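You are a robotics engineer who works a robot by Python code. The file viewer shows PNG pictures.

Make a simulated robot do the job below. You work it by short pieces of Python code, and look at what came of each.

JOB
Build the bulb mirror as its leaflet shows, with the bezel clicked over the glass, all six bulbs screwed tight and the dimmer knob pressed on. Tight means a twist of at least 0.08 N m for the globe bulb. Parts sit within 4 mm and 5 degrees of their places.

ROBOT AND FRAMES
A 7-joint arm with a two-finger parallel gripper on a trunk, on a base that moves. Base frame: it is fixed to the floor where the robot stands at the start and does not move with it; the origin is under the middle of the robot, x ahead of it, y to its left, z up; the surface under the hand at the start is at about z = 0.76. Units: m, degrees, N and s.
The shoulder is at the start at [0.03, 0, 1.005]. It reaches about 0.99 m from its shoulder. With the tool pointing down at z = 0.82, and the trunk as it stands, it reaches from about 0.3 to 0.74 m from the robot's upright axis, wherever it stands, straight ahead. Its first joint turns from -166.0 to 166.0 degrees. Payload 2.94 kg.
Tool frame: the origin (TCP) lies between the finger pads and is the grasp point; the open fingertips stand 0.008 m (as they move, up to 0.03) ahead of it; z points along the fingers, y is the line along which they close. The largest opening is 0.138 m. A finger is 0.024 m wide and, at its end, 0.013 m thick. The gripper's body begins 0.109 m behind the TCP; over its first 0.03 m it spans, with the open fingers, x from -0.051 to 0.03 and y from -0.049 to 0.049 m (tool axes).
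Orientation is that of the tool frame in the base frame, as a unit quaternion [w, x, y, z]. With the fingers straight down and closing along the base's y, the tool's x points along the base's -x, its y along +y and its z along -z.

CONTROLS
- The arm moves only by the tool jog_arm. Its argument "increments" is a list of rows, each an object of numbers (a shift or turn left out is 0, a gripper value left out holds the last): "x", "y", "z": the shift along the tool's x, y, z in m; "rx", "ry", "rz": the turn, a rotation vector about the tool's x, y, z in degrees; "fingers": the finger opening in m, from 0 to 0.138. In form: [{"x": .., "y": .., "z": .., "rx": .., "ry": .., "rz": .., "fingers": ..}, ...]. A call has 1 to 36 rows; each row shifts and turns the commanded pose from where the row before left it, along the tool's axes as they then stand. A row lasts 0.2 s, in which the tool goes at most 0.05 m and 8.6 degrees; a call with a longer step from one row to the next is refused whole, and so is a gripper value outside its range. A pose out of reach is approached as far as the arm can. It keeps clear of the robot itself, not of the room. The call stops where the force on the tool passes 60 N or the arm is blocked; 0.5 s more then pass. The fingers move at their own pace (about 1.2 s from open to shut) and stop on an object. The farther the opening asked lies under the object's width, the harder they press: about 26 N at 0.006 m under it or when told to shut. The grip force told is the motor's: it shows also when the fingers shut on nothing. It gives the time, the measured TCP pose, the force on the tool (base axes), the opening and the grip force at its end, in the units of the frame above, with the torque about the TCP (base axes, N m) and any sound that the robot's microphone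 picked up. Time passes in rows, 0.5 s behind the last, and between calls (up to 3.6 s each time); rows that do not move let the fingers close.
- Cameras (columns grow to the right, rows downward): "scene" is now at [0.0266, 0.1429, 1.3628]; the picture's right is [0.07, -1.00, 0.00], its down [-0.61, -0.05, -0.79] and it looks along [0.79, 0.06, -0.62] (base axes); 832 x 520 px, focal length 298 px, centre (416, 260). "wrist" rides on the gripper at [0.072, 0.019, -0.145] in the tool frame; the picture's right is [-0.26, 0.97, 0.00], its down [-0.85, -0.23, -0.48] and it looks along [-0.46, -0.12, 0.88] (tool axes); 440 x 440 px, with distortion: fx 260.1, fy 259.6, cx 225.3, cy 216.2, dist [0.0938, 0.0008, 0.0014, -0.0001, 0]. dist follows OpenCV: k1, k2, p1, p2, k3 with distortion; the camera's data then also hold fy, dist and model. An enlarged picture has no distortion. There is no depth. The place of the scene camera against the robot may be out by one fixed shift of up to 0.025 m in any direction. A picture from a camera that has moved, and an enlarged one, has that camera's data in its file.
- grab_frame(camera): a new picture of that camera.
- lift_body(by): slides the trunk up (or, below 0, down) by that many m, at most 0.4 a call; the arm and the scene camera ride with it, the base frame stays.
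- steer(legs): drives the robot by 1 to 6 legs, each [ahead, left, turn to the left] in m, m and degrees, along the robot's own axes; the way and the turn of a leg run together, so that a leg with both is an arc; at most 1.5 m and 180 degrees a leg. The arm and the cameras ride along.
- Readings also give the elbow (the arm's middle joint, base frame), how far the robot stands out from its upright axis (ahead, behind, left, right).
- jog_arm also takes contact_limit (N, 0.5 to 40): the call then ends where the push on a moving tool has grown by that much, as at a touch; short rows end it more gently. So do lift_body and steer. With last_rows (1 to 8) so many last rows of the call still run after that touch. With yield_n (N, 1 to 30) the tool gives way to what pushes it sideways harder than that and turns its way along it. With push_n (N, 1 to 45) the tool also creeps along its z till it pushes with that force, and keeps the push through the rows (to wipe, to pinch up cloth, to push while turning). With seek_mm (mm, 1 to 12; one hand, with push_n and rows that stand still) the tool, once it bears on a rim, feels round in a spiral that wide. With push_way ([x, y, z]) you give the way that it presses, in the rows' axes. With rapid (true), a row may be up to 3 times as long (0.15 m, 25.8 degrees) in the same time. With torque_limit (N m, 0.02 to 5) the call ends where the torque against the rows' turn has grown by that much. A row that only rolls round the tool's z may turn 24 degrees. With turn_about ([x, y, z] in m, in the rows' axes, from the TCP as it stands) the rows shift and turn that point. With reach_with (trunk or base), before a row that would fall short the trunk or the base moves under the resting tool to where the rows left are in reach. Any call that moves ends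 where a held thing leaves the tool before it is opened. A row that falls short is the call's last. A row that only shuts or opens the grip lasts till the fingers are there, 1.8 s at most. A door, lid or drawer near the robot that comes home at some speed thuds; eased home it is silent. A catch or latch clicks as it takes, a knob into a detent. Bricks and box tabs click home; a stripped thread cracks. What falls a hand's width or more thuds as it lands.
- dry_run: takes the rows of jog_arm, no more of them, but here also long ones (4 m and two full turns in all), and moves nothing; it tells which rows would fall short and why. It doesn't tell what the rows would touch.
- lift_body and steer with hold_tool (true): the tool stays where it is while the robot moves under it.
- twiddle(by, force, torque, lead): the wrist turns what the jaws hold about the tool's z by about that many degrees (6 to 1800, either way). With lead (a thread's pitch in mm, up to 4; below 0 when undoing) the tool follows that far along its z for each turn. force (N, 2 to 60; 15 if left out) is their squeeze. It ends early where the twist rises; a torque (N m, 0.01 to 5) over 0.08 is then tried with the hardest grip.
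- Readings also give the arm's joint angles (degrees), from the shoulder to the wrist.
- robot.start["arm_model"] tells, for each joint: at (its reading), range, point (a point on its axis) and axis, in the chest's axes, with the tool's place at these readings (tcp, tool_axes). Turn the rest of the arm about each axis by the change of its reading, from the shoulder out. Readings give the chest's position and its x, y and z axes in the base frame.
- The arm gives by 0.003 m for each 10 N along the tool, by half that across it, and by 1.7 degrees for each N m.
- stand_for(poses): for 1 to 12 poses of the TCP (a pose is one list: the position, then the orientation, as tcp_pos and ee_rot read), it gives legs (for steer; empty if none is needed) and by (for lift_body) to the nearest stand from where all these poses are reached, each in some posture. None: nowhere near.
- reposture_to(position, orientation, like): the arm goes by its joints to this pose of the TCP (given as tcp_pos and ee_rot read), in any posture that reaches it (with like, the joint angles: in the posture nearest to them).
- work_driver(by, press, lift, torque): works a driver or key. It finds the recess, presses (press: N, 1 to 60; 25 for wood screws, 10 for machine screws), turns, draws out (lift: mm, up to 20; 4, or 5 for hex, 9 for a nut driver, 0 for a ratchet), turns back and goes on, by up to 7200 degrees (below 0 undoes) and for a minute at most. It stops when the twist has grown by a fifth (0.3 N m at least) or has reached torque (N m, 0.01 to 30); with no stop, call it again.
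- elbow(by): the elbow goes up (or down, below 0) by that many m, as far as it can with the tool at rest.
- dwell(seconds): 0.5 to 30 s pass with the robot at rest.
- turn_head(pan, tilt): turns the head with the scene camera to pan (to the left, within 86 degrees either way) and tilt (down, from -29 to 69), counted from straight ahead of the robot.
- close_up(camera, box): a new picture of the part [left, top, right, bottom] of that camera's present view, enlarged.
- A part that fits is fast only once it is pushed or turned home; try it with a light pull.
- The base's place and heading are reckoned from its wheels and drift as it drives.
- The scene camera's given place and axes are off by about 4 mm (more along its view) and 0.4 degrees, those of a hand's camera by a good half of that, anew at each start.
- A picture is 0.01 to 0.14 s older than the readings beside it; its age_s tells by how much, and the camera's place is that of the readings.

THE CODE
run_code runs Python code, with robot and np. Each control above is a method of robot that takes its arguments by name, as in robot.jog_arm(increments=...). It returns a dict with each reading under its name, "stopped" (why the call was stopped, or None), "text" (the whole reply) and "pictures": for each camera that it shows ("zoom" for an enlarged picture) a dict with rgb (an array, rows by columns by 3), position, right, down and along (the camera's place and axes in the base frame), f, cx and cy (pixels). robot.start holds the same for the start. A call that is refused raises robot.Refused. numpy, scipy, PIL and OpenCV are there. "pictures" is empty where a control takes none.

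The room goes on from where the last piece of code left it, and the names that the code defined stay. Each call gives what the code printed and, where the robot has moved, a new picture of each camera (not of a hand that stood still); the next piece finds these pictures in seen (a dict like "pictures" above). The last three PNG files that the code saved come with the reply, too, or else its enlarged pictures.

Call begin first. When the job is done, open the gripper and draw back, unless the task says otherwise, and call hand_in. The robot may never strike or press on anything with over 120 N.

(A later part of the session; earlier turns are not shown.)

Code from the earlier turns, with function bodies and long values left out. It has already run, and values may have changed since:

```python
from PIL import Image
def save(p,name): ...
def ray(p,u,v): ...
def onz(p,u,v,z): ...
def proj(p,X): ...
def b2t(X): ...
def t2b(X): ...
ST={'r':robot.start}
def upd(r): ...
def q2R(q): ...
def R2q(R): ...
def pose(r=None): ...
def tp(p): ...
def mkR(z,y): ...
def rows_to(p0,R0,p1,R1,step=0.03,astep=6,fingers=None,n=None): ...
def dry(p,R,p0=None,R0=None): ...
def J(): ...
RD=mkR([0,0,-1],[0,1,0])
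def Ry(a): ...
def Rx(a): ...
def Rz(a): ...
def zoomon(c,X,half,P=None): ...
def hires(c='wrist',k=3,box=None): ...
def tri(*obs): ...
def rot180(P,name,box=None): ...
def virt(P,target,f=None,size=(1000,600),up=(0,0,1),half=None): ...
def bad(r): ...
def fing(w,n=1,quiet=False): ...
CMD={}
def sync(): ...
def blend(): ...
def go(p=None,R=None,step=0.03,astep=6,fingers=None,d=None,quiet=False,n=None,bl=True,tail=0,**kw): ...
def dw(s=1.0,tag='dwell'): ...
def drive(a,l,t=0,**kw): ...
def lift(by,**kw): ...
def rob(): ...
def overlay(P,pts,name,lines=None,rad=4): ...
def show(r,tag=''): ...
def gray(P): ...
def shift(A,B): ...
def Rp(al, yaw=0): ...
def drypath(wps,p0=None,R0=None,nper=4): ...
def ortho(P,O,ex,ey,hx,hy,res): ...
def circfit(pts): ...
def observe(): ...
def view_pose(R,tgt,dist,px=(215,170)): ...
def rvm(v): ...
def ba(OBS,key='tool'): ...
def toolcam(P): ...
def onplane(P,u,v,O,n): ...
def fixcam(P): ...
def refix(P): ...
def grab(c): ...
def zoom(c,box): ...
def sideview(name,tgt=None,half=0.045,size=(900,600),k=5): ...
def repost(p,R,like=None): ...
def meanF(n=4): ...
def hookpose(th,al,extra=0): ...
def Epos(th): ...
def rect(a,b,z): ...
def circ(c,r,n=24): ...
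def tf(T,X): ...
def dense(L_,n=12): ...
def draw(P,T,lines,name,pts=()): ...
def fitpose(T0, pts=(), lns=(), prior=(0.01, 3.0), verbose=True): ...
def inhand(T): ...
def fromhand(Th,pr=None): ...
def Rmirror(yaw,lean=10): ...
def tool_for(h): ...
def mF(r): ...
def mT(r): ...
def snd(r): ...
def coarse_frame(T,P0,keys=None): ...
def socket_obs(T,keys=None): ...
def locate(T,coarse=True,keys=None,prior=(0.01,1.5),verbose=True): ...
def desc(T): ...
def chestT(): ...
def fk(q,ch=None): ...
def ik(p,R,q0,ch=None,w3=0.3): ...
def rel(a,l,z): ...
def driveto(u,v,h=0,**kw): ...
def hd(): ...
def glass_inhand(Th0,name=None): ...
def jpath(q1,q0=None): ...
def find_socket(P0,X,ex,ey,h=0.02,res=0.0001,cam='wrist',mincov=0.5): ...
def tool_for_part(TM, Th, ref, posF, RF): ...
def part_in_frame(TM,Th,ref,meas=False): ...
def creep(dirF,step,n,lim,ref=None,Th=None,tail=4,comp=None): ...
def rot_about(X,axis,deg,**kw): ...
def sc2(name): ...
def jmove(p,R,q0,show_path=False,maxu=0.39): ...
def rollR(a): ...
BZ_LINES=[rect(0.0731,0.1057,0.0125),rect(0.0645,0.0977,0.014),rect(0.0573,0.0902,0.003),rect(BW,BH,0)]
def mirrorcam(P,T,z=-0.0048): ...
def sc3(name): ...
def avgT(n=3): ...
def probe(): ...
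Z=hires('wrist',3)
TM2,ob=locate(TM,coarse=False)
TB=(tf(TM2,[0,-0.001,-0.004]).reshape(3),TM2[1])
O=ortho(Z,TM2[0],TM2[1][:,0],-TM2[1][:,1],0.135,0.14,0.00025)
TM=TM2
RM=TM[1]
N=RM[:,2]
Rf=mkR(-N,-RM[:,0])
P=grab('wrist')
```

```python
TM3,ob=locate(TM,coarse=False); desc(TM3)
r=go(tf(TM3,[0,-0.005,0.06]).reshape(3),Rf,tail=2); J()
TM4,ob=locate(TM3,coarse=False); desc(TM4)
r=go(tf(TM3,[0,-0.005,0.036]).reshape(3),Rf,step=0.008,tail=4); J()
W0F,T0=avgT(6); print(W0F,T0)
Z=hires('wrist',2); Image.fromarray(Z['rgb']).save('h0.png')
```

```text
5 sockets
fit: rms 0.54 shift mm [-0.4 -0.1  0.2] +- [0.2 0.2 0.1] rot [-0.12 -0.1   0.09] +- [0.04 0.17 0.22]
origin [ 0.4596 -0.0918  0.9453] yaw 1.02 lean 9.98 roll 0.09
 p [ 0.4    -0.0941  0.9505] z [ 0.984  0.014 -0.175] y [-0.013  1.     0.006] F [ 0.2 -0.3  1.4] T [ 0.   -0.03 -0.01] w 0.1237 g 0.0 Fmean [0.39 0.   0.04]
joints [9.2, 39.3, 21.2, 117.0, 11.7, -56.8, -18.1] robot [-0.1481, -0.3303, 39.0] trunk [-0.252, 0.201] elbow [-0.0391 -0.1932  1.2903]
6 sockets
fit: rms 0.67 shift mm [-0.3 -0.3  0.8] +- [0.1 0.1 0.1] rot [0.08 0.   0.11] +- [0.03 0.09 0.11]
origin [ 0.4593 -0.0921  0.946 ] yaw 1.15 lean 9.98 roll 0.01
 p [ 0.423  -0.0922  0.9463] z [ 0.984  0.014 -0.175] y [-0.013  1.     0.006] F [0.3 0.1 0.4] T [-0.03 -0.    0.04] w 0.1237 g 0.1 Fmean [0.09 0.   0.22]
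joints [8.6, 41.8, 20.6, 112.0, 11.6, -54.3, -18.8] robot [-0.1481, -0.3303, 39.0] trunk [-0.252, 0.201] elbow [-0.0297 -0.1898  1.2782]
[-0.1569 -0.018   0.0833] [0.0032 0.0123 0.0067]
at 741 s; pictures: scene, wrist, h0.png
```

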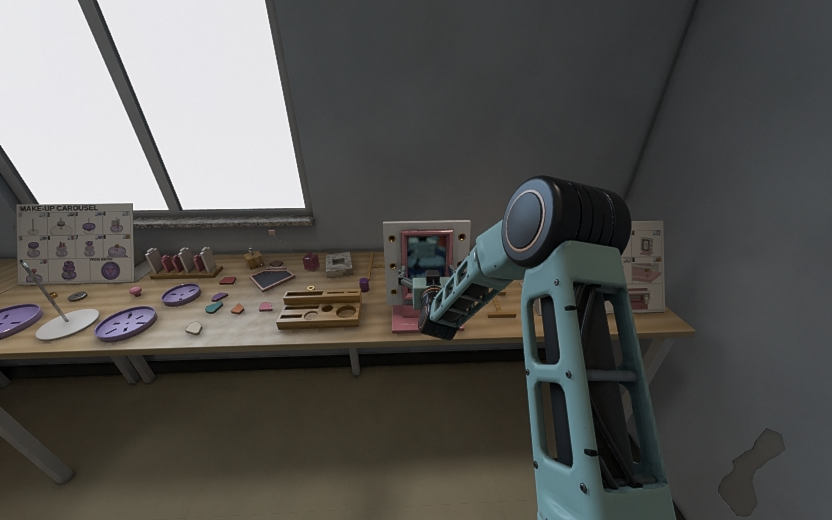

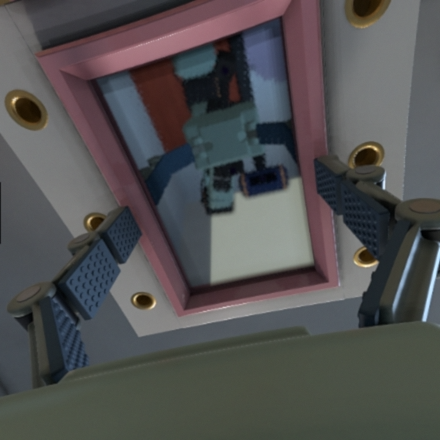

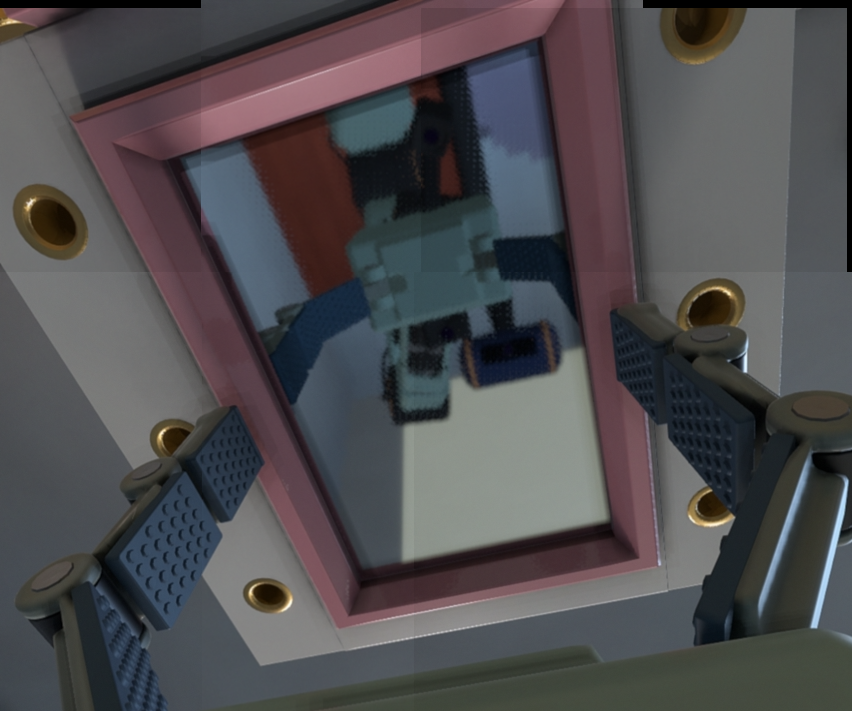

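```python
TM=TM4; RM=TM[1]; N=RM[:,2]
TI=(np.zeros(3),np.eye(3))
r=go(CMD['p']-N*0.003,step=0.001,tail=3,quiet=True); print(probe())
creep([0,0,-1],0.0007,16,6.0,ref=[0,0,0.016],Th=TI)
Z=hires('wrist',2); Image.fromarray(Z['rgb']).save('h0.png')
```

```text
(array([ 0.1924, -0.0526, -0.1823]), array([ 0.0096, -0.0068,  0.0001]))
[-0.4 -5.5 15.9] [-0.4  0.1 -0. ] [-0.02 -0.01  0.02] []
[-0.4 -5.5 15.2] [-0.  -0.1 -0.1] [ 0.02 -0.02 -0.03] []
[-0.4 -5.5 14.5] [-0.3 -0.2 -0.1] [-0.01 -0.03  0.01] []
[-0.4 -5.5 13.8] [-0.1 -0.2 -0.6] [0.02 0.01 0.03] []
[-0.4 -5.5 13.1] [ 0.4 -0.1 -0. ] [-0.01 -0.02  0.01] []
[-0.4 -5.5 12.4] [ 0.  -0.1 -0.3] [ 0.01  0.06 -0.03] []
[-0.4 -5.5 11.7] [ 0.1 -0.1 -0.5] [-0.03 -0.01  0.  ] []
[-0.4 -5.5 11. ] [ 0.  -0.1 -0.2] [-0.    0.04 -0.02] []
[-0.4 -5.5 10.3] [-0.1  0.4 -0.2] [0.   0.04 0.04] []
[-0.4 -5.5  9.6] [ 0.2 -0.1 -0.4] [-0.02  0.02  0.03] []
[-0.4 -5.5  8.9] [ 0.   0.1 -0.1] [-0.02 -0.01 -0.01] []
[-0.4 -5.5  8.2] [-0.4 -0.3 -0.6] [-0.   -0.02 -0.02] []
[-0.4 -5.5  7.5] [-0.1 -0.4  1. ] [-0.02  0.08  0.  ] []
[-0.4 -5.5  6.8] [0.8 0.1 3.5] [0.   0.08 0.01] ['heard: snap']
[-0.4 -5.5  6.1] [1.1 0.3 3.1] [-0.02  0.09  0.01] []
[-0.4 -5.5  5.4] [0.4 0.1 4.7] [-0.02  0.08  0.  ] []
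at 764 s; pictures: scene, wrist, h0.png
```

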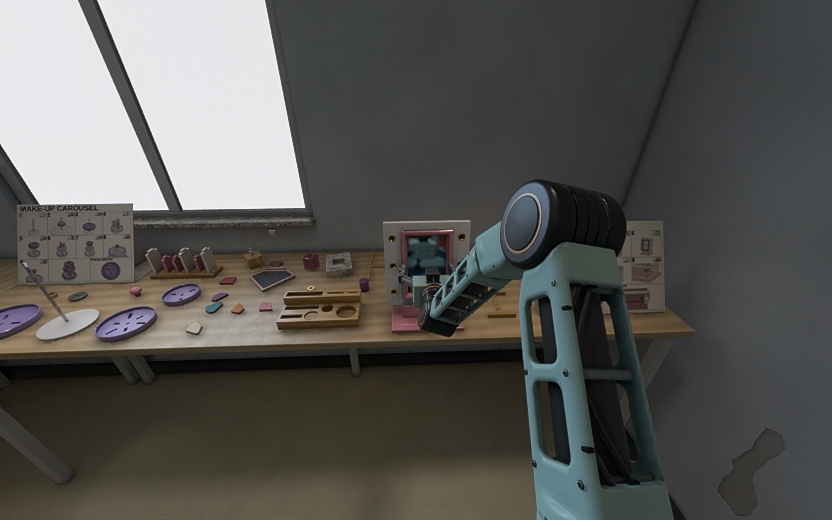

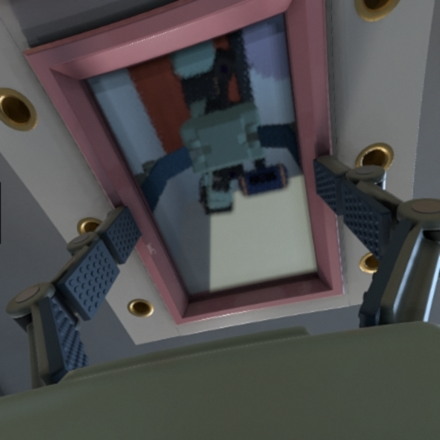

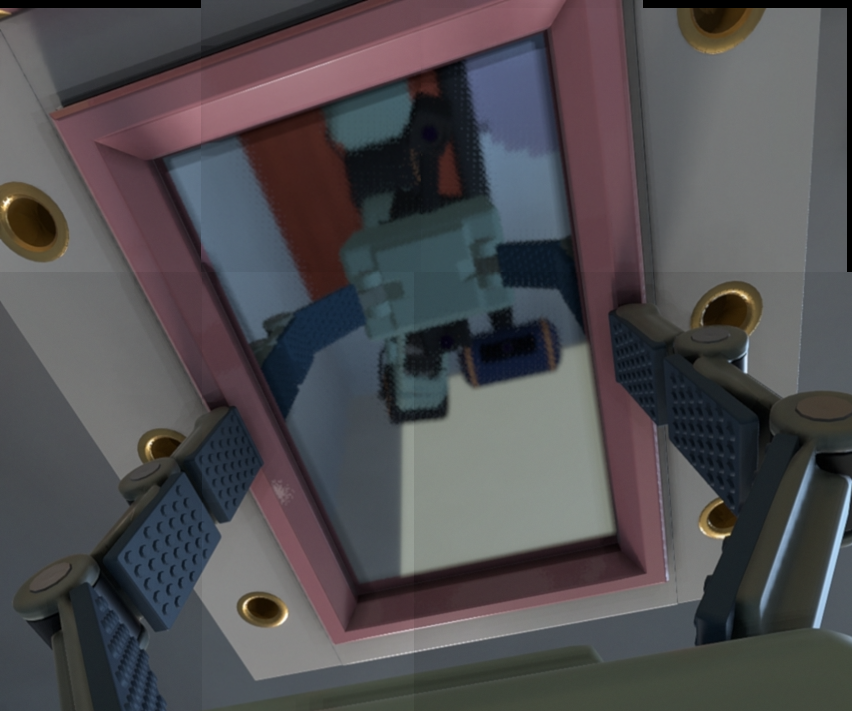

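```python
creep([0,0,-1],0.0005,3,6.0,ref=[0,0,0.016],Th=TI)
print(ST['r']['text'])
creep([0,0,1],0.001,5,20,ref=[0,0,0.016],Th=TI)
r=go(CMD['p']+N*0.025,step=0.008,tail=2); print(snd(r))
Z=hires('wrist',3); Image.fromarray(Z['rgb']).save('h0.png')
TM5,ob=locate(TM,coarse=False); desc(TM5)
TB=(tf(TM5,[0,-0.000,-0.004]).reshape(3),TM5[1])
draw(Z,TB,BZ_LINES,'h1.png')
```

```text
[-0.4 -5.5  4.9] [0.2 0.5 4.4] [0.04 0.02 0.01] []
[-0.4 -5.5  4.4] [0.2 0.4 4.6] [-0.02  0.06  0.02] []
[-0.4 -5.5  3.9] [0.1 1.9 4.8] [0.03 0.05 0.01] []
time: 768.3
tcp_pos: [0.4001, 0.1912, 0.9455]
ee_rot: [0.607, -0.25, 0.724, 0.213]
force: [-4.0, -2.9, 3.6]
mean force: [-3.49, -2.95, 2.79]
ft_torque: [0.02, -0.02, 0.05]
grip_width: 0.1244
grasp_force: 1.6
joint angles: [8.4, 42.9, 20.3, 109.8, 11.3, -53.3, -18.9]
elbow: [0.0987, -0.1644, 1.2746]
joints allow a turn about the tool's z of: [290.0, -300.0]
trunk travel left (down, up): [-0.252, 0.201]
robot x, y, heading: [-0.1481, -0.3303, 39.0]
stands out: [0.772, 0.283, 0.283, 0.283]
chest position: [-0.1518, -0.3305, 1.0315]
chest axes: [[0.7802, 0.6256, 0.0009], [-0.6256, 0.7802, 0.0001], [-0.0006, -0.0006, 1.0]]
head pan, tilt: [-3.0, 30.0]
stops so far: 1
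[-0.4 -5.5  4.9] [0.6 0.3 3.5] [-0.04  0.08  0.01] []
[-0.4 -5.5  5.9] [0.4 0.3 3.4] [0.   0.09 0.03] []
[-0.4 -5.5  6.9] [0.7 0.8 1.8] [-0.01  0.05 -0.08] []
[-0.4 -5.5  7.9] [-0.2 -0.  -0.1] [-0.04 -0.    0.  ] []
[-0.4 -5.5  8.9] [ 0.  -0.2 -0.3] [ 0.02  0.   -0.02] []
 p [ 0.4073 -0.0924  0.9494] z [ 0.985  0.016 -0.173] y [-0.016  1.    -0.001] F [0.  0.4 1.1] T [-0.01 -0.02 -0.01] w 0.1237 g 0.1 Fmean [-0.33 -0.51 -0.07]
[]
6 sockets
fit: rms 0.71 shift mm [ 1.4  0.4 -1.1] +- [0.1 0.1 0.1] rot [ 0.22 -0.01 -0.13] +- [0.03 0.09 0.1 ]
origin [ 0.4607 -0.0917  0.945 ] yaw 1.06 lean 9.97 roll -0.21
at 776 s; pictures: scene, wrist, h0.png, h1.png
```

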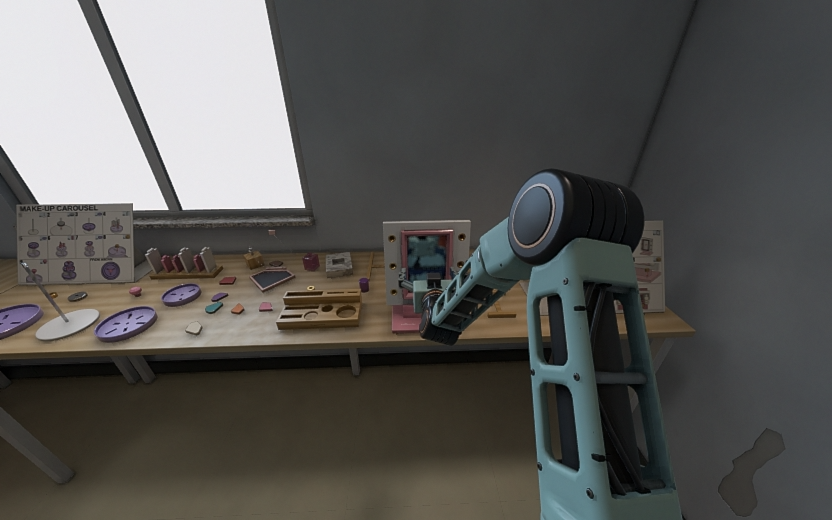

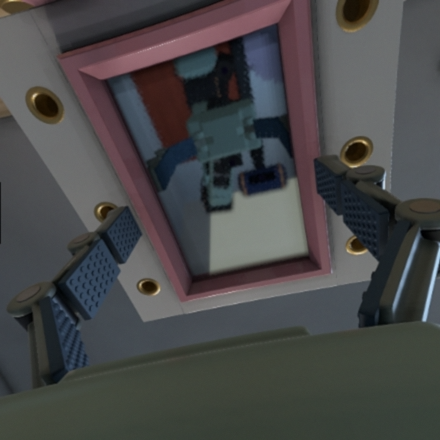

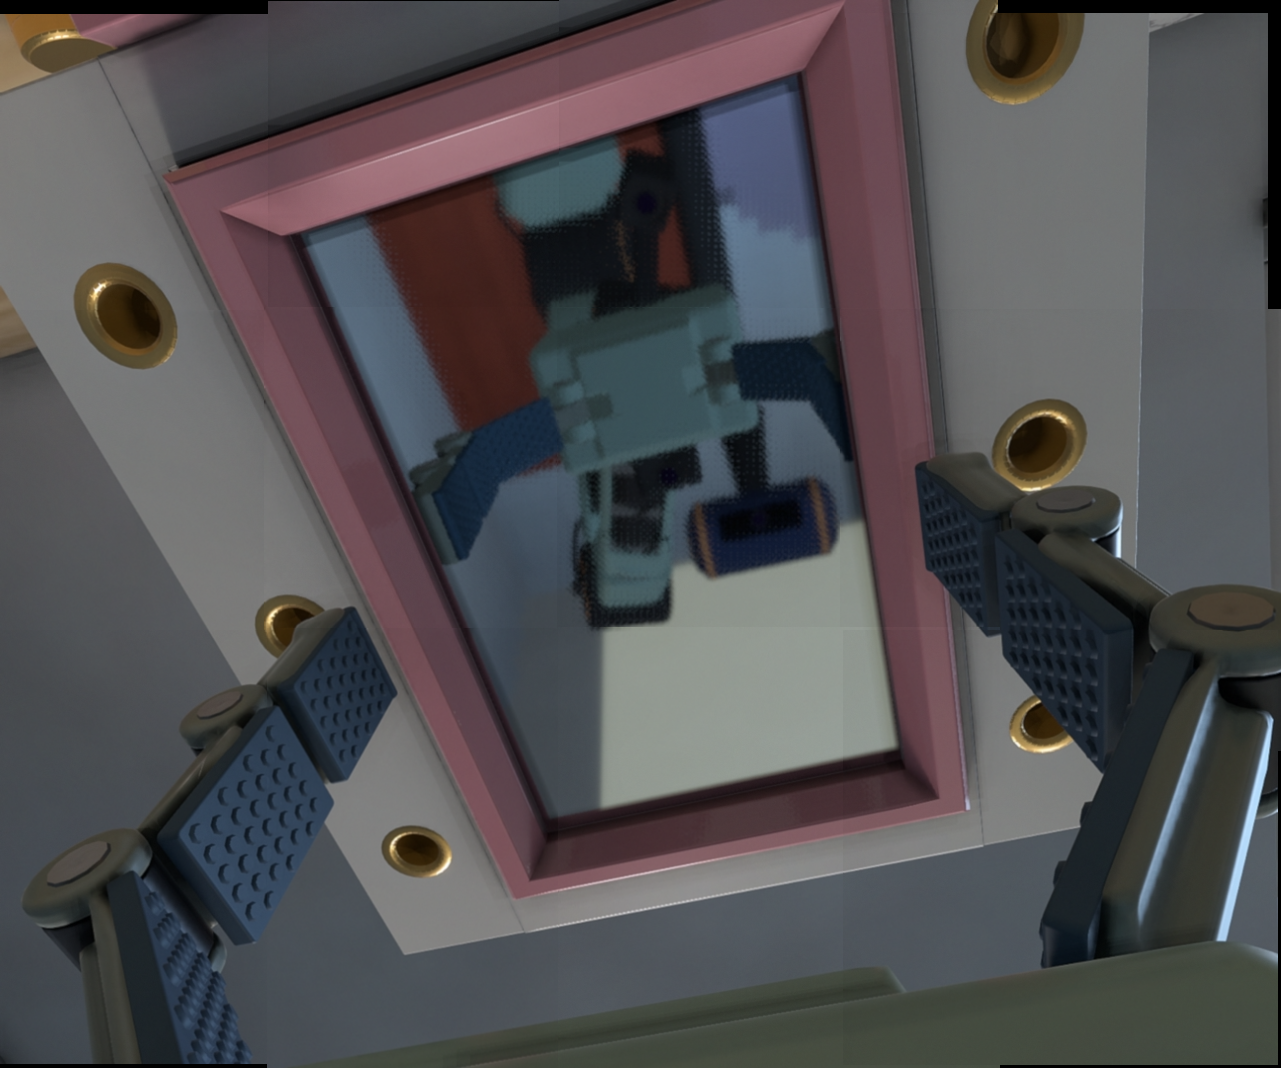

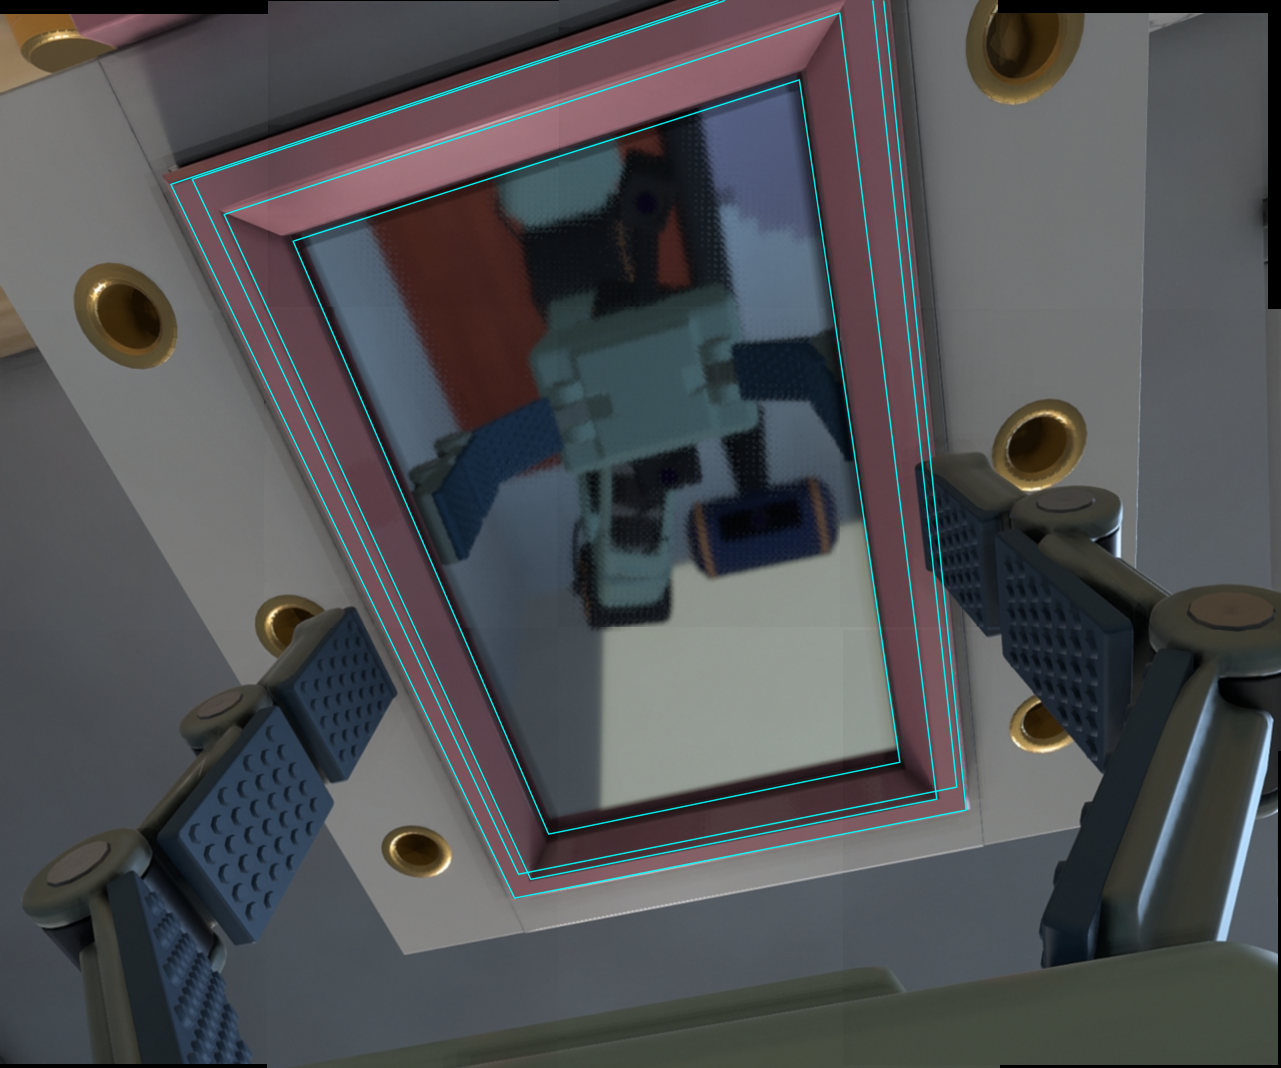

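```python
TM=(0.5*(TM4[0]+TM5[0]),TM4[1]); RM=TM[1]; N=RM[:,2]
r=go(tf(TM,[0,-0.08,0.04]).reshape(3),Rf,step=0.02,tail=2); J()
r=go(tf(TM,[0,-0.08,0.027]).reshape(3),Rf,step=0.004,tail=3)
W0F,T0=avgT(5)
creep([0,0,-1],0.0007,10,5.5,ref=[0,0,0.016],Th=TI)
r=go(CMD['p']+N*0.02,step=0.005,tail=2); print(snd(r))
r=go(tf(TM,[0,0.08,0.04]).reshape(3),Rf,step=0.02,tail=2); J()
r=go(tf(TM,[0,0.08,0.027]).reshape(3),Rf,step=0.004,tail=3)
W0F,T0=avgT(5)
creep([0,0,-1],0.0007,9,3.3,ref=[0,0,0.016],Th=TI)
r=go(CMD['p']+N*0.03,step=0.005,tail=2); print(snd(r))
```

```text
p [ 0.4069 -0.0939  0.8753] z [ 0.985  0.019 -0.172] y [-0.02   1.    -0.001] F [-0.  -0.7 -0.4] T [-0.03 -0.01  0.03] w 0.1237 g 0.1 Fmean [-0.07 -0.09 -0.35]
joints [8.2, 50.9, 19.4, 113.2, 7.6, -64.0, -17.4] robot [-0.1481, -0.3303, 39.0] trunk [-0.252, 0.201] elbow [ 0.0107 -0.1954  1.2347]
 p [ 0.4176 -0.093   0.8707] z [ 0.984  0.021 -0.175] y [-0.021  1.    -0.001] F [0.2 0.3 0.7] T [-0.01 -0.01  0.  ] w 0.1237 g 0.1 Fmean [ 0.1   0.08 -0.24]
[  0.1 -80.3  10.8] [-0.3 -0.   0.3] [-0.    0.02 -0.01] []
[  0.1 -80.3  10.1] [ 0.1 -0.3 -0.2] [ 0.02  0.05 -0.  ] []
[  0.1 -80.3   9.4] [ 0.2 -0.3  1.4] [-0.04  0.05 -0.01] []
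[  0.1 -80.3   8.7] [ 1.1 -0.8  2.5] [0.01 0.05 0.01] []
[  0.1 -80.3   8. ] [0.8 0.2 3. ] [0.   0.03 0.03] []
[  0.1 -80.3   7.3] [1.  0.5 5.1] [ 0.02  0.01 -0.01] []
[  0.1 -80.3   6.6] [1.2 0.8 4.6] [0.01 0.04 0.04] []
[  0.1 -80.3   5.9] [-0.   0.6  6.9] [-0.   -0.02  0.05] []
 p [ 0.4027 -0.0922  0.8752] z [ 0.984  0.019 -0.175] y [-0.02  1.    0.  ] F [ 0.2  0.1 -0.1] T [-0.02  0.    0.01] w 0.1236 g 0.1 Fmean [ 0.46 -0.1   0.09]
[]
 p [ 0.4334 -0.0933  1.0325] z [ 0.984  0.016 -0.176] y [-0.016  1.     0.   ] F [0.3 0.5 0.3] T [-0.01 -0.03  0.03] w 0.1236 g 0.0 Fmean [0.32 0.03 0.13]
joints [9.4, 31.9, 21.4, 109.9, 15.9, -42.9, -21.4] robot [-0.1481, -0.3303, 39.0] trunk [-0.252, 0.201] elbow [-0.0709 -0.1911  1.3211]
 p [ 0.4471 -0.0922  1.0293] z [ 0.984  0.019 -0.175] y [-0.02  1.    0.  ] F [-0.2  0.1  0.1] T [-0.01 -0.02  0.  ] w 0.1236 g 0.1 Fmean [0.32 0.18 0.56]
[ 0.1 80.  10.4] [-0.2  0.3 -0.1] [ 0.02 -0.03 -0.01] []
[ 0.1 80.   9.7] [-0.1 -0.1 -0. ] [-0.02 -0.03  0.05] []
[ 0.1 80.   9. ] [-0.1  0.5  1. ] [ 0.01  0.04 -0.  ] []
[ 0.1 80.   8.3] [ 0.2 -0.5  1.8] [ 0.01  0.03 -0.01] []
[ 0.1 80.   7.6] [ 0.2 -0.8  2.3] [-0.04  0.03  0.01] []
[ 0.1 80.   6.9] [-0.  -1.3  3.4] [-0.03  0.03 -0.01] []
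 p [ 0.42   -0.0918  1.034 ] z [ 0.984  0.018 -0.175] y [-0.018  1.    -0.001] F [ 1.  -0.   0.8] T [ 0.01 -0.02  0.02] w 0.1237 g 0.0 Fmean [0.03 0.   0.38]
[]
at 809 s; pictures: scene, wrist
```

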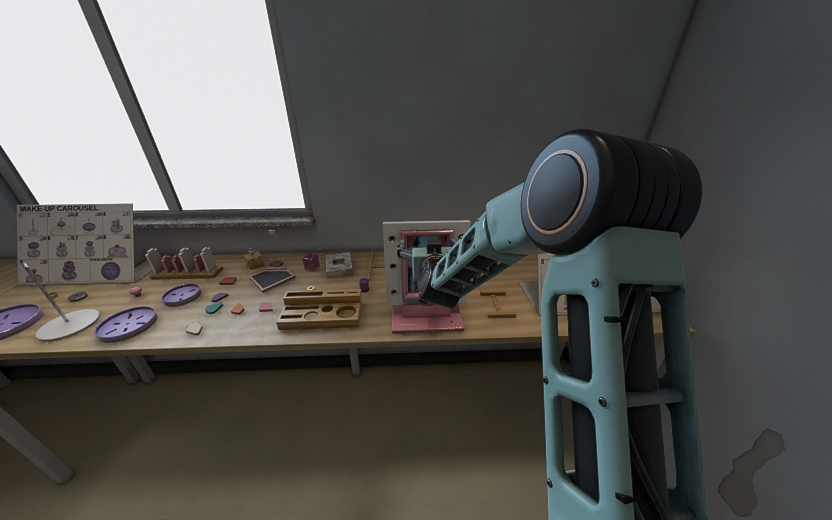

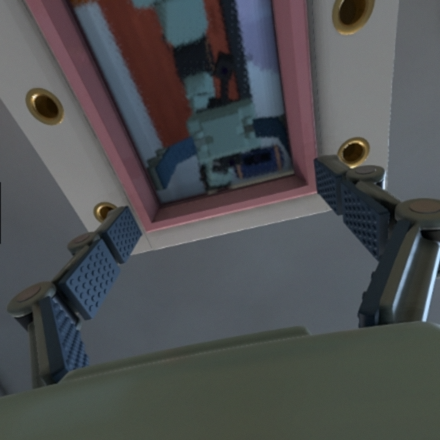

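```python
r=go(tf(TM,[0.066,0.043,0.06]).reshape(3),Rf,step=0.02,fingers=0.028,tail=4); J()
TM6,ob=locate(TM,coarse=False); desc(TM6)
r=go(tf(TM,[0.066,0.043,0.036]).reshape(3),Rf,step=0.006,tail=3)
W0F,T0=avgT(5)
creep([0,0,-1],0.001,4,1.0,ref=[0,0,0.030],Th=TI)
Z=zoom('wrist',[130,110,330,310])
```

```text
p [ 0.4093 -0.1575  0.9974] z [ 0.985  0.013 -0.175] y [-0.013  1.    -0.   ] F [ 0.4 -0.3 -0.4] T [-0.02  0.03 -0.02] w 0.0285 g 0.1 Fmean [-0.16 -0.12 -0.07]
joints [18.5, 33.0, 21.8, 116.5, 3.0, -47.8, -13.5] robot [-0.1481, -0.3303, 39.0] trunk [-0.252, 0.201] elbow [-0.0731 -0.2239  1.3141]
1 sockets
fit: rms 0.0 shift mm [ 0.1  0.4 -0.2] +- [9.7 2.6 2.6] rot [0.01 0.   0.  ] +- [1.45 1.5  1.5 ]
origin [ 0.4601 -0.0915  0.9453] yaw 1.16 lean 9.98 roll 0.0
 p [ 0.4323 -0.1576  0.9927] z [ 0.984  0.018 -0.175] y [-0.018  1.    -0.001] F [ 0.1 -0.2  0.1] T [ 0.01  0.02 -0.03] w 0.0285 g 0.2 Fmean [ 0.15  0.47 -0.21]
[65.9 42.6  5.2] [ 0.  -0.  -0.2] [-0.   -0.   -0.03] []
[65.9 42.6  4.2] [0.5 0.1 0. ] [-0.02 -0.02  0.02] []
[65.9 42.6  3.2] [ 0.3 -0.  -0. ] [ 0.01  0.03 -0.  ] []
[65.9 42.6  2.2] [-0.1  0.1  0.4] [0.01 0.02 0.01] []
at 820 s; pictures: scene, wrist, 1639_zoom.png, 1640_zoom.png, 1651_zoom.png
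```

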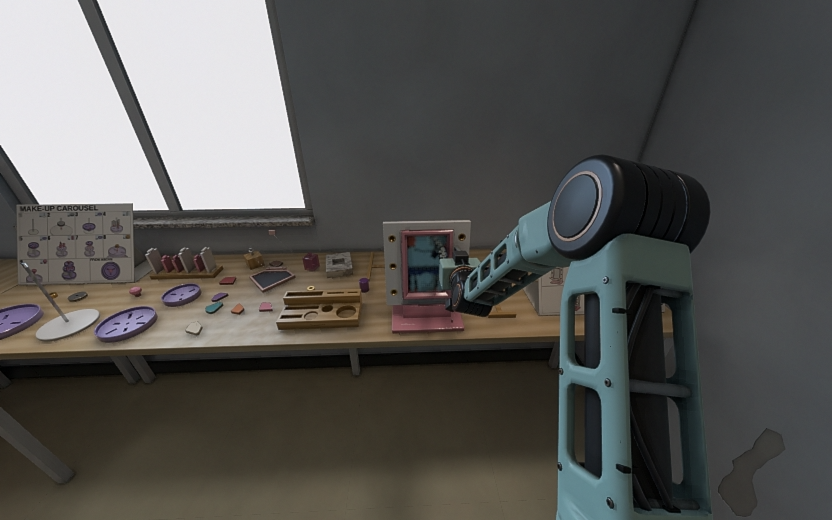

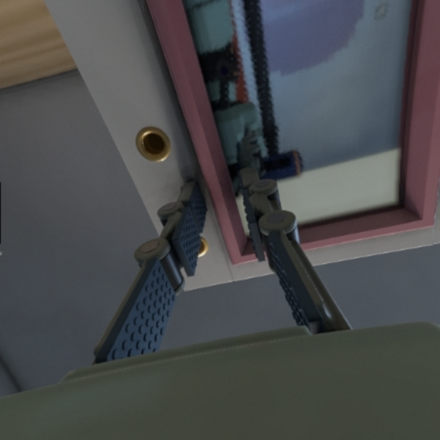

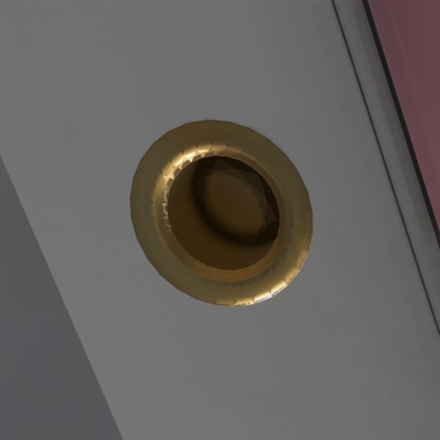

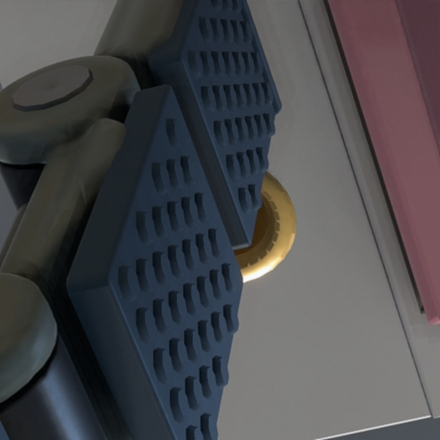

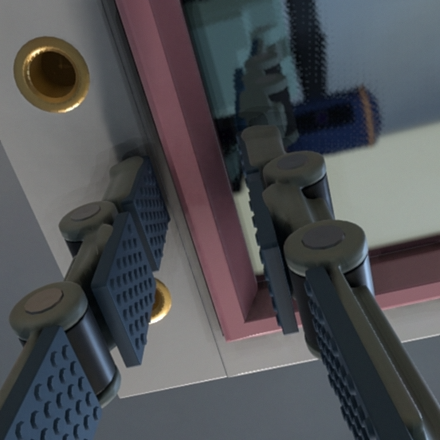

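```python
r=go(CMD['p']-N*0.0007+RM[:,0]*0.0007,step=0.0005,tail=2,bl=False)
r=fing(0.019,n=3); print(probe())
r=fing(0.011,n=4); print(probe(),snd(r))
A=grab('wrist')
creep([0,0,1],0.0007,8,2.2,ref=[0,0,0.030],Th=TI)
print(probe())
Z=zoom('wrist',[130,110,330,310])
```

```text
p [ 0.4376 -0.1584  0.994 ] z [ 0.985  0.016 -0.173] y [-0.016  1.    -0.001] F [0.1 1.1 0.3] T [ 0.   -0.06  0.02] w 0.028 g 0.1 Fmean [0.25 0.57 0.06]
 p [ 0.4383 -0.1584  0.9942] z [ 0.985  0.016 -0.173] y [-0.016  1.    -0.001] F [-0.3  0.1  0.3] T [ 0.05 -0.02 -0.01] w 0.0191 g 0.1 Fmean [-0.88  0.21  0.4 ]
(array([0.0275, 0.341 , 0.7585]), array([ 0.0287, -0.0155, -0.0045]))
 p [ 0.4372 -0.1596  0.9942] z [ 0.984  0.019 -0.175] y [-0.02  1.    0.  ] F [ 0.9 -1.2  0. ] T [ 0.03 -0.02  0.07] w 0.0152 g 14.5 Fmean [ 0.18 -0.27  0.23]
(array([ 1.0021, -0.0955, -0.108 ]), array([-0.0072,  0.0803,  0.0092])) []
[66.6 42.6  2.2] [ 0.   0.6 -0.5] [0.   0.11 0.03] []
[66.6 42.6  2.9] [ 0.8  0.6 -0.5] [0.07 0.04 0.02] []
[66.6 42.6  3.6] [ 0.5  0.6 -0.6] [ 0.07  0.04 -0.  ] []
[66.6 42.6  4.3] [ 0.5  0.5 -0.7] [0.05 0.06 0.04] []
[66.6 42.6  5. ] [-0.7  0.4 -0.5] [0.08 0.15 0.05] []
[66.6 42.6  5.7] [-1.7  0.5 -1.4] [0.03 0.14 0.02] []
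[66.6 42.6  6.4] [-0.9  0.8 -2. ] [0.05 0.11 0.05] []
[66.6 42.6  7.1] [ 0.2  1.3 -1.8] [0.09 0.11 0.04] []
(array([ 0.6191,  1.0542, -1.8324]), array([0.0709, 0.0895, 0.0527]))
at 839 s; pictures: scene, wrist, 1674_zoom.png
```

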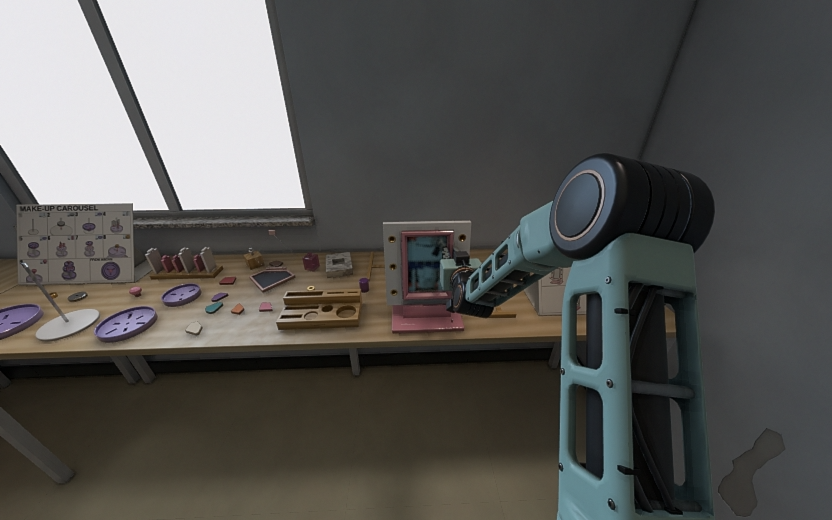

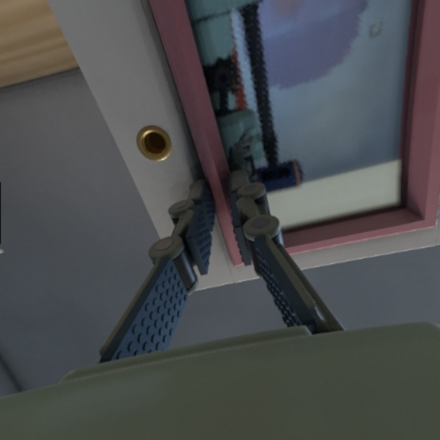

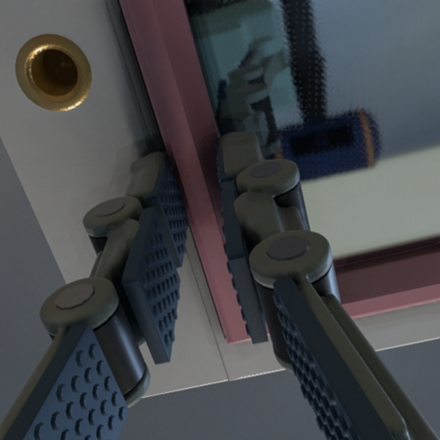

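```python
creep([0,0,-1],0.0011,4,2.0,ref=[0,0,0.030],Th=TI)
r=fing(0.028,n=3); print(probe(),snd(r))
r=go(CMD['p']+N*0.015,step=0.005,tail=1); print(snd(r))
r=go(tf(TM,[0.0,0.0,0.12]).reshape(3),Rf,step=0.025,fingers=0.10,tail=3); J()
TM7,ob=locate(TM,coarse=False); desc(TM7)
Z=hires('wrist',3)
TB=(tf(TM7,[0,-0.000,-0.004]).reshape(3),TM7[1])
draw(Z,TB,BZ_LINES,'h1.png')
```

```text
[66.6 42.6  6. ] [ 0.6  0.7 -0.8] [-0.01  0.09  0.08] []
[66.6 42.6  4.9] [0.4 1.1 0.2] [0.05 0.05 0.05] []
[66.6 42.6  3.8] [0.5 0.2 0. ] [-0.05  0.09  0.04] []
[66.6 42.6  2.7] [0.7 0.3 0.4] [-0.07  0.06  0.08] []
 p [ 0.4357 -0.1588  0.993 ] z [ 0.984  0.021 -0.175] y [-0.021  1.    -0.001] F [-0.3  0.6  0.1] T [-0.05  0.02  0.03] w 0.0281 g 0.2 Fmean [ 0.09 -0.1  -0.07]
(array([0.0487, 0.2295, 0.1226]), array([-0.0035, -0.0001, -0.015 ])) []
 p [ 0.4225 -0.1585  0.9963] z [ 0.984  0.021 -0.175] y [-0.021  1.    -0.001] F [-0.2  0.8 -0.2] T [ 0.03 -0.01  0.04] w 0.0281 g 0.0
[]
 p [ 0.3424 -0.0942  0.9671] z [ 0.984  0.021 -0.177] y [-0.021  1.    -0.001] F [-0.  -0.2 -0.4] T [-0.02  0.01  0.01] w 0.0997 g 0.2 Fmean [-0.09  0.22  0.21]
joints [10.6, 31.9, 22.9, 128.4, 12.5, -60.6, -16.5] robot [-0.1481, -0.3303, 39.0] trunk [-0.252, 0.201] elbow [-0.072  -0.1959  1.3196]
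5 sockets
fit: rms 0.57 shift mm [-0.5  0.  -1.1] +- [0.2 0.2 0.1] rot [ 0.12 -0.02 -0.26] +- [0.04 0.18 0.24]
origin [ 0.4596 -0.0918  0.9444] yaw 0.91 lean 9.96 roll -0.11
at 849 s; pictures: scene, wrist, h1.png
```

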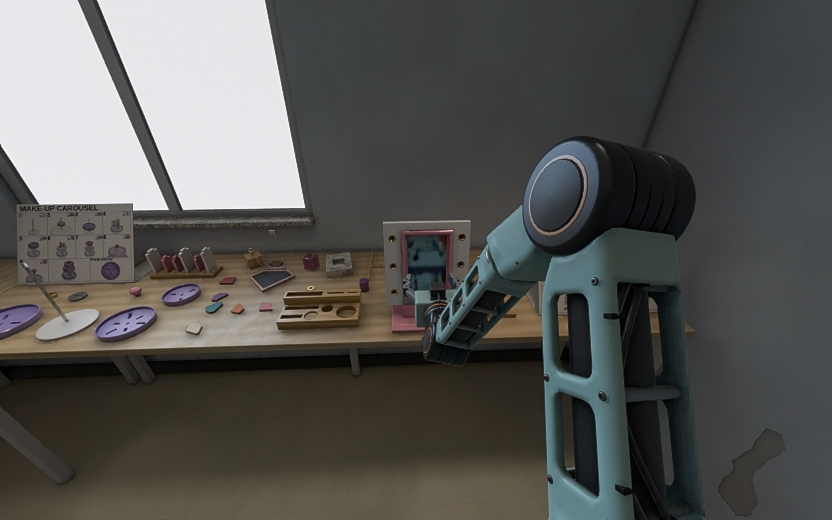

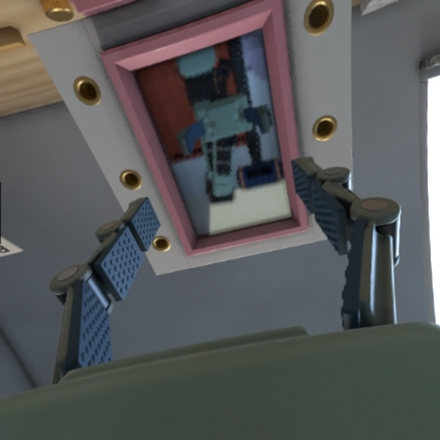

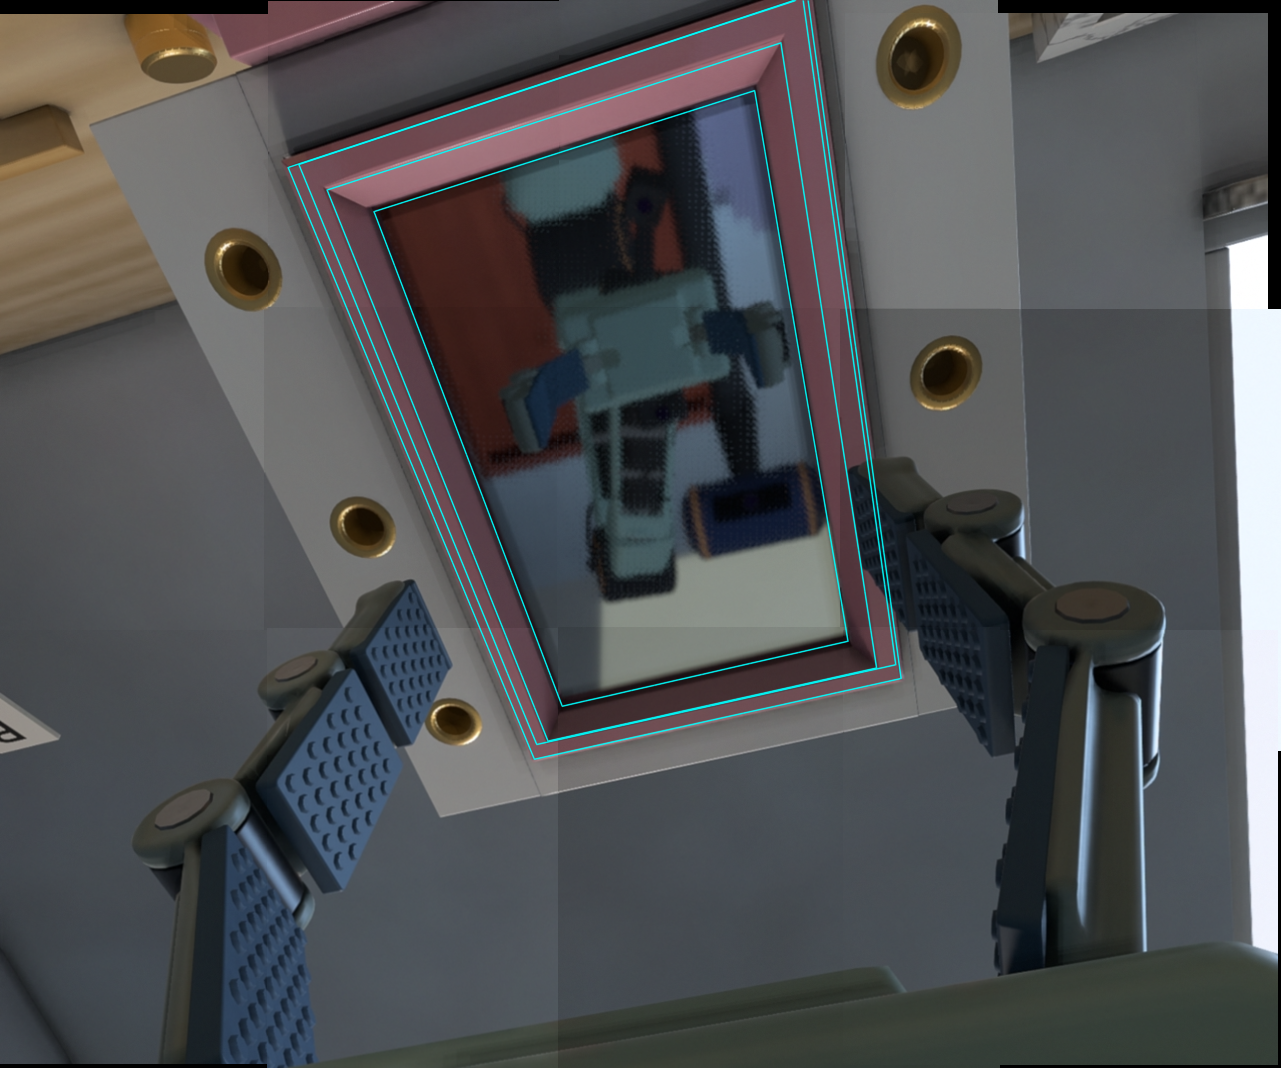

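```python
TM=(np.array([0.4598,-0.0918,0.945]),TM7[1]); RM=TM[1]; N=RM[:,2]
```

```text
at 849 s; pictures: none, as the robot has not moved
```

```python
r=go(tf(TM,[0.06,0.03,0.16]).reshape(3),Rf,fingers=0.05,tail=1); J()
driveto(-0.41,-0.22,0); J()
def to_down():
    r=go(rel(0.66,0,1.0),Rz(hd())@Ry(-68)@RD); J()
    jmove(rel(0.58,0,1.0),Rz(hd())@Ry(-25)@RD,[0,12,0,108,0,35,0])
    r=go(rel(0.46,0,1.0),Rz(hd())@RD); J()
to_down()
```

```text
p [ 0.3087 -0.1538  1.0028] z [ 0.984  0.024 -0.174] y [-0.024  1.    -0.001] F [ 0.4  0.2 -0.5] T [0.01 0.   0.03] w 0.05 g 0.0
joints [19.0, 21.8, 21.3, 135.6, 2.6, -56.2, -9.0] robot [-0.1481, -0.3303, 39.0] trunk [-0.252, 0.201] elbow [-0.1307 -0.2067  1.3562]
robot at (array([-0.4045, -0.2139]), np.float64(-0.20000000000000284))
joints [18.9, 21.8, 21.3, 135.6, 2.8, -56.3, -9.1] robot [-0.19, -0.4163, 37.4] trunk [-0.252, 0.201] elbow [-0.2201 -0.2583  1.3547]
 p [ 0.2548 -0.2169  0.9984] z [ 0.926  0.001 -0.377] y [-0.     1.     0.003] F [-0.2 -0.2  0.4] T [ 0.01 -0.06 -0.01] w 0.05 g 0.1
joints [18.0, 19.6, 20.4, 125.1, 6.9, -31.9, -11.5] robot [-0.1903, -0.4168, 37.4] trunk [-0.252, 0.201] elbow [-0.2303 -0.253   1.36  ]
jmove [2.9, 12.5, 3.5, 104.7, -1.6, 37.7, 1.5]  
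 p [ 0.0533 -0.2155  0.9995] z [-0.002  0.001 -1.   ] y [0.005 1.    0.001] F [-0.7  0.2  0.5] T [-0.    0.03 -0.02] w 0.05 g 0.1
joints [3.0, 10.5, 3.6, 103.0, -0.7, 66.7, 1.0] robot [-0.1902, -0.4168, 37.4] trunk [-0.252, 0.201] elbow [-0.2788 -0.221   1.3803]
at 857 s; pictures: scene, wrist
```

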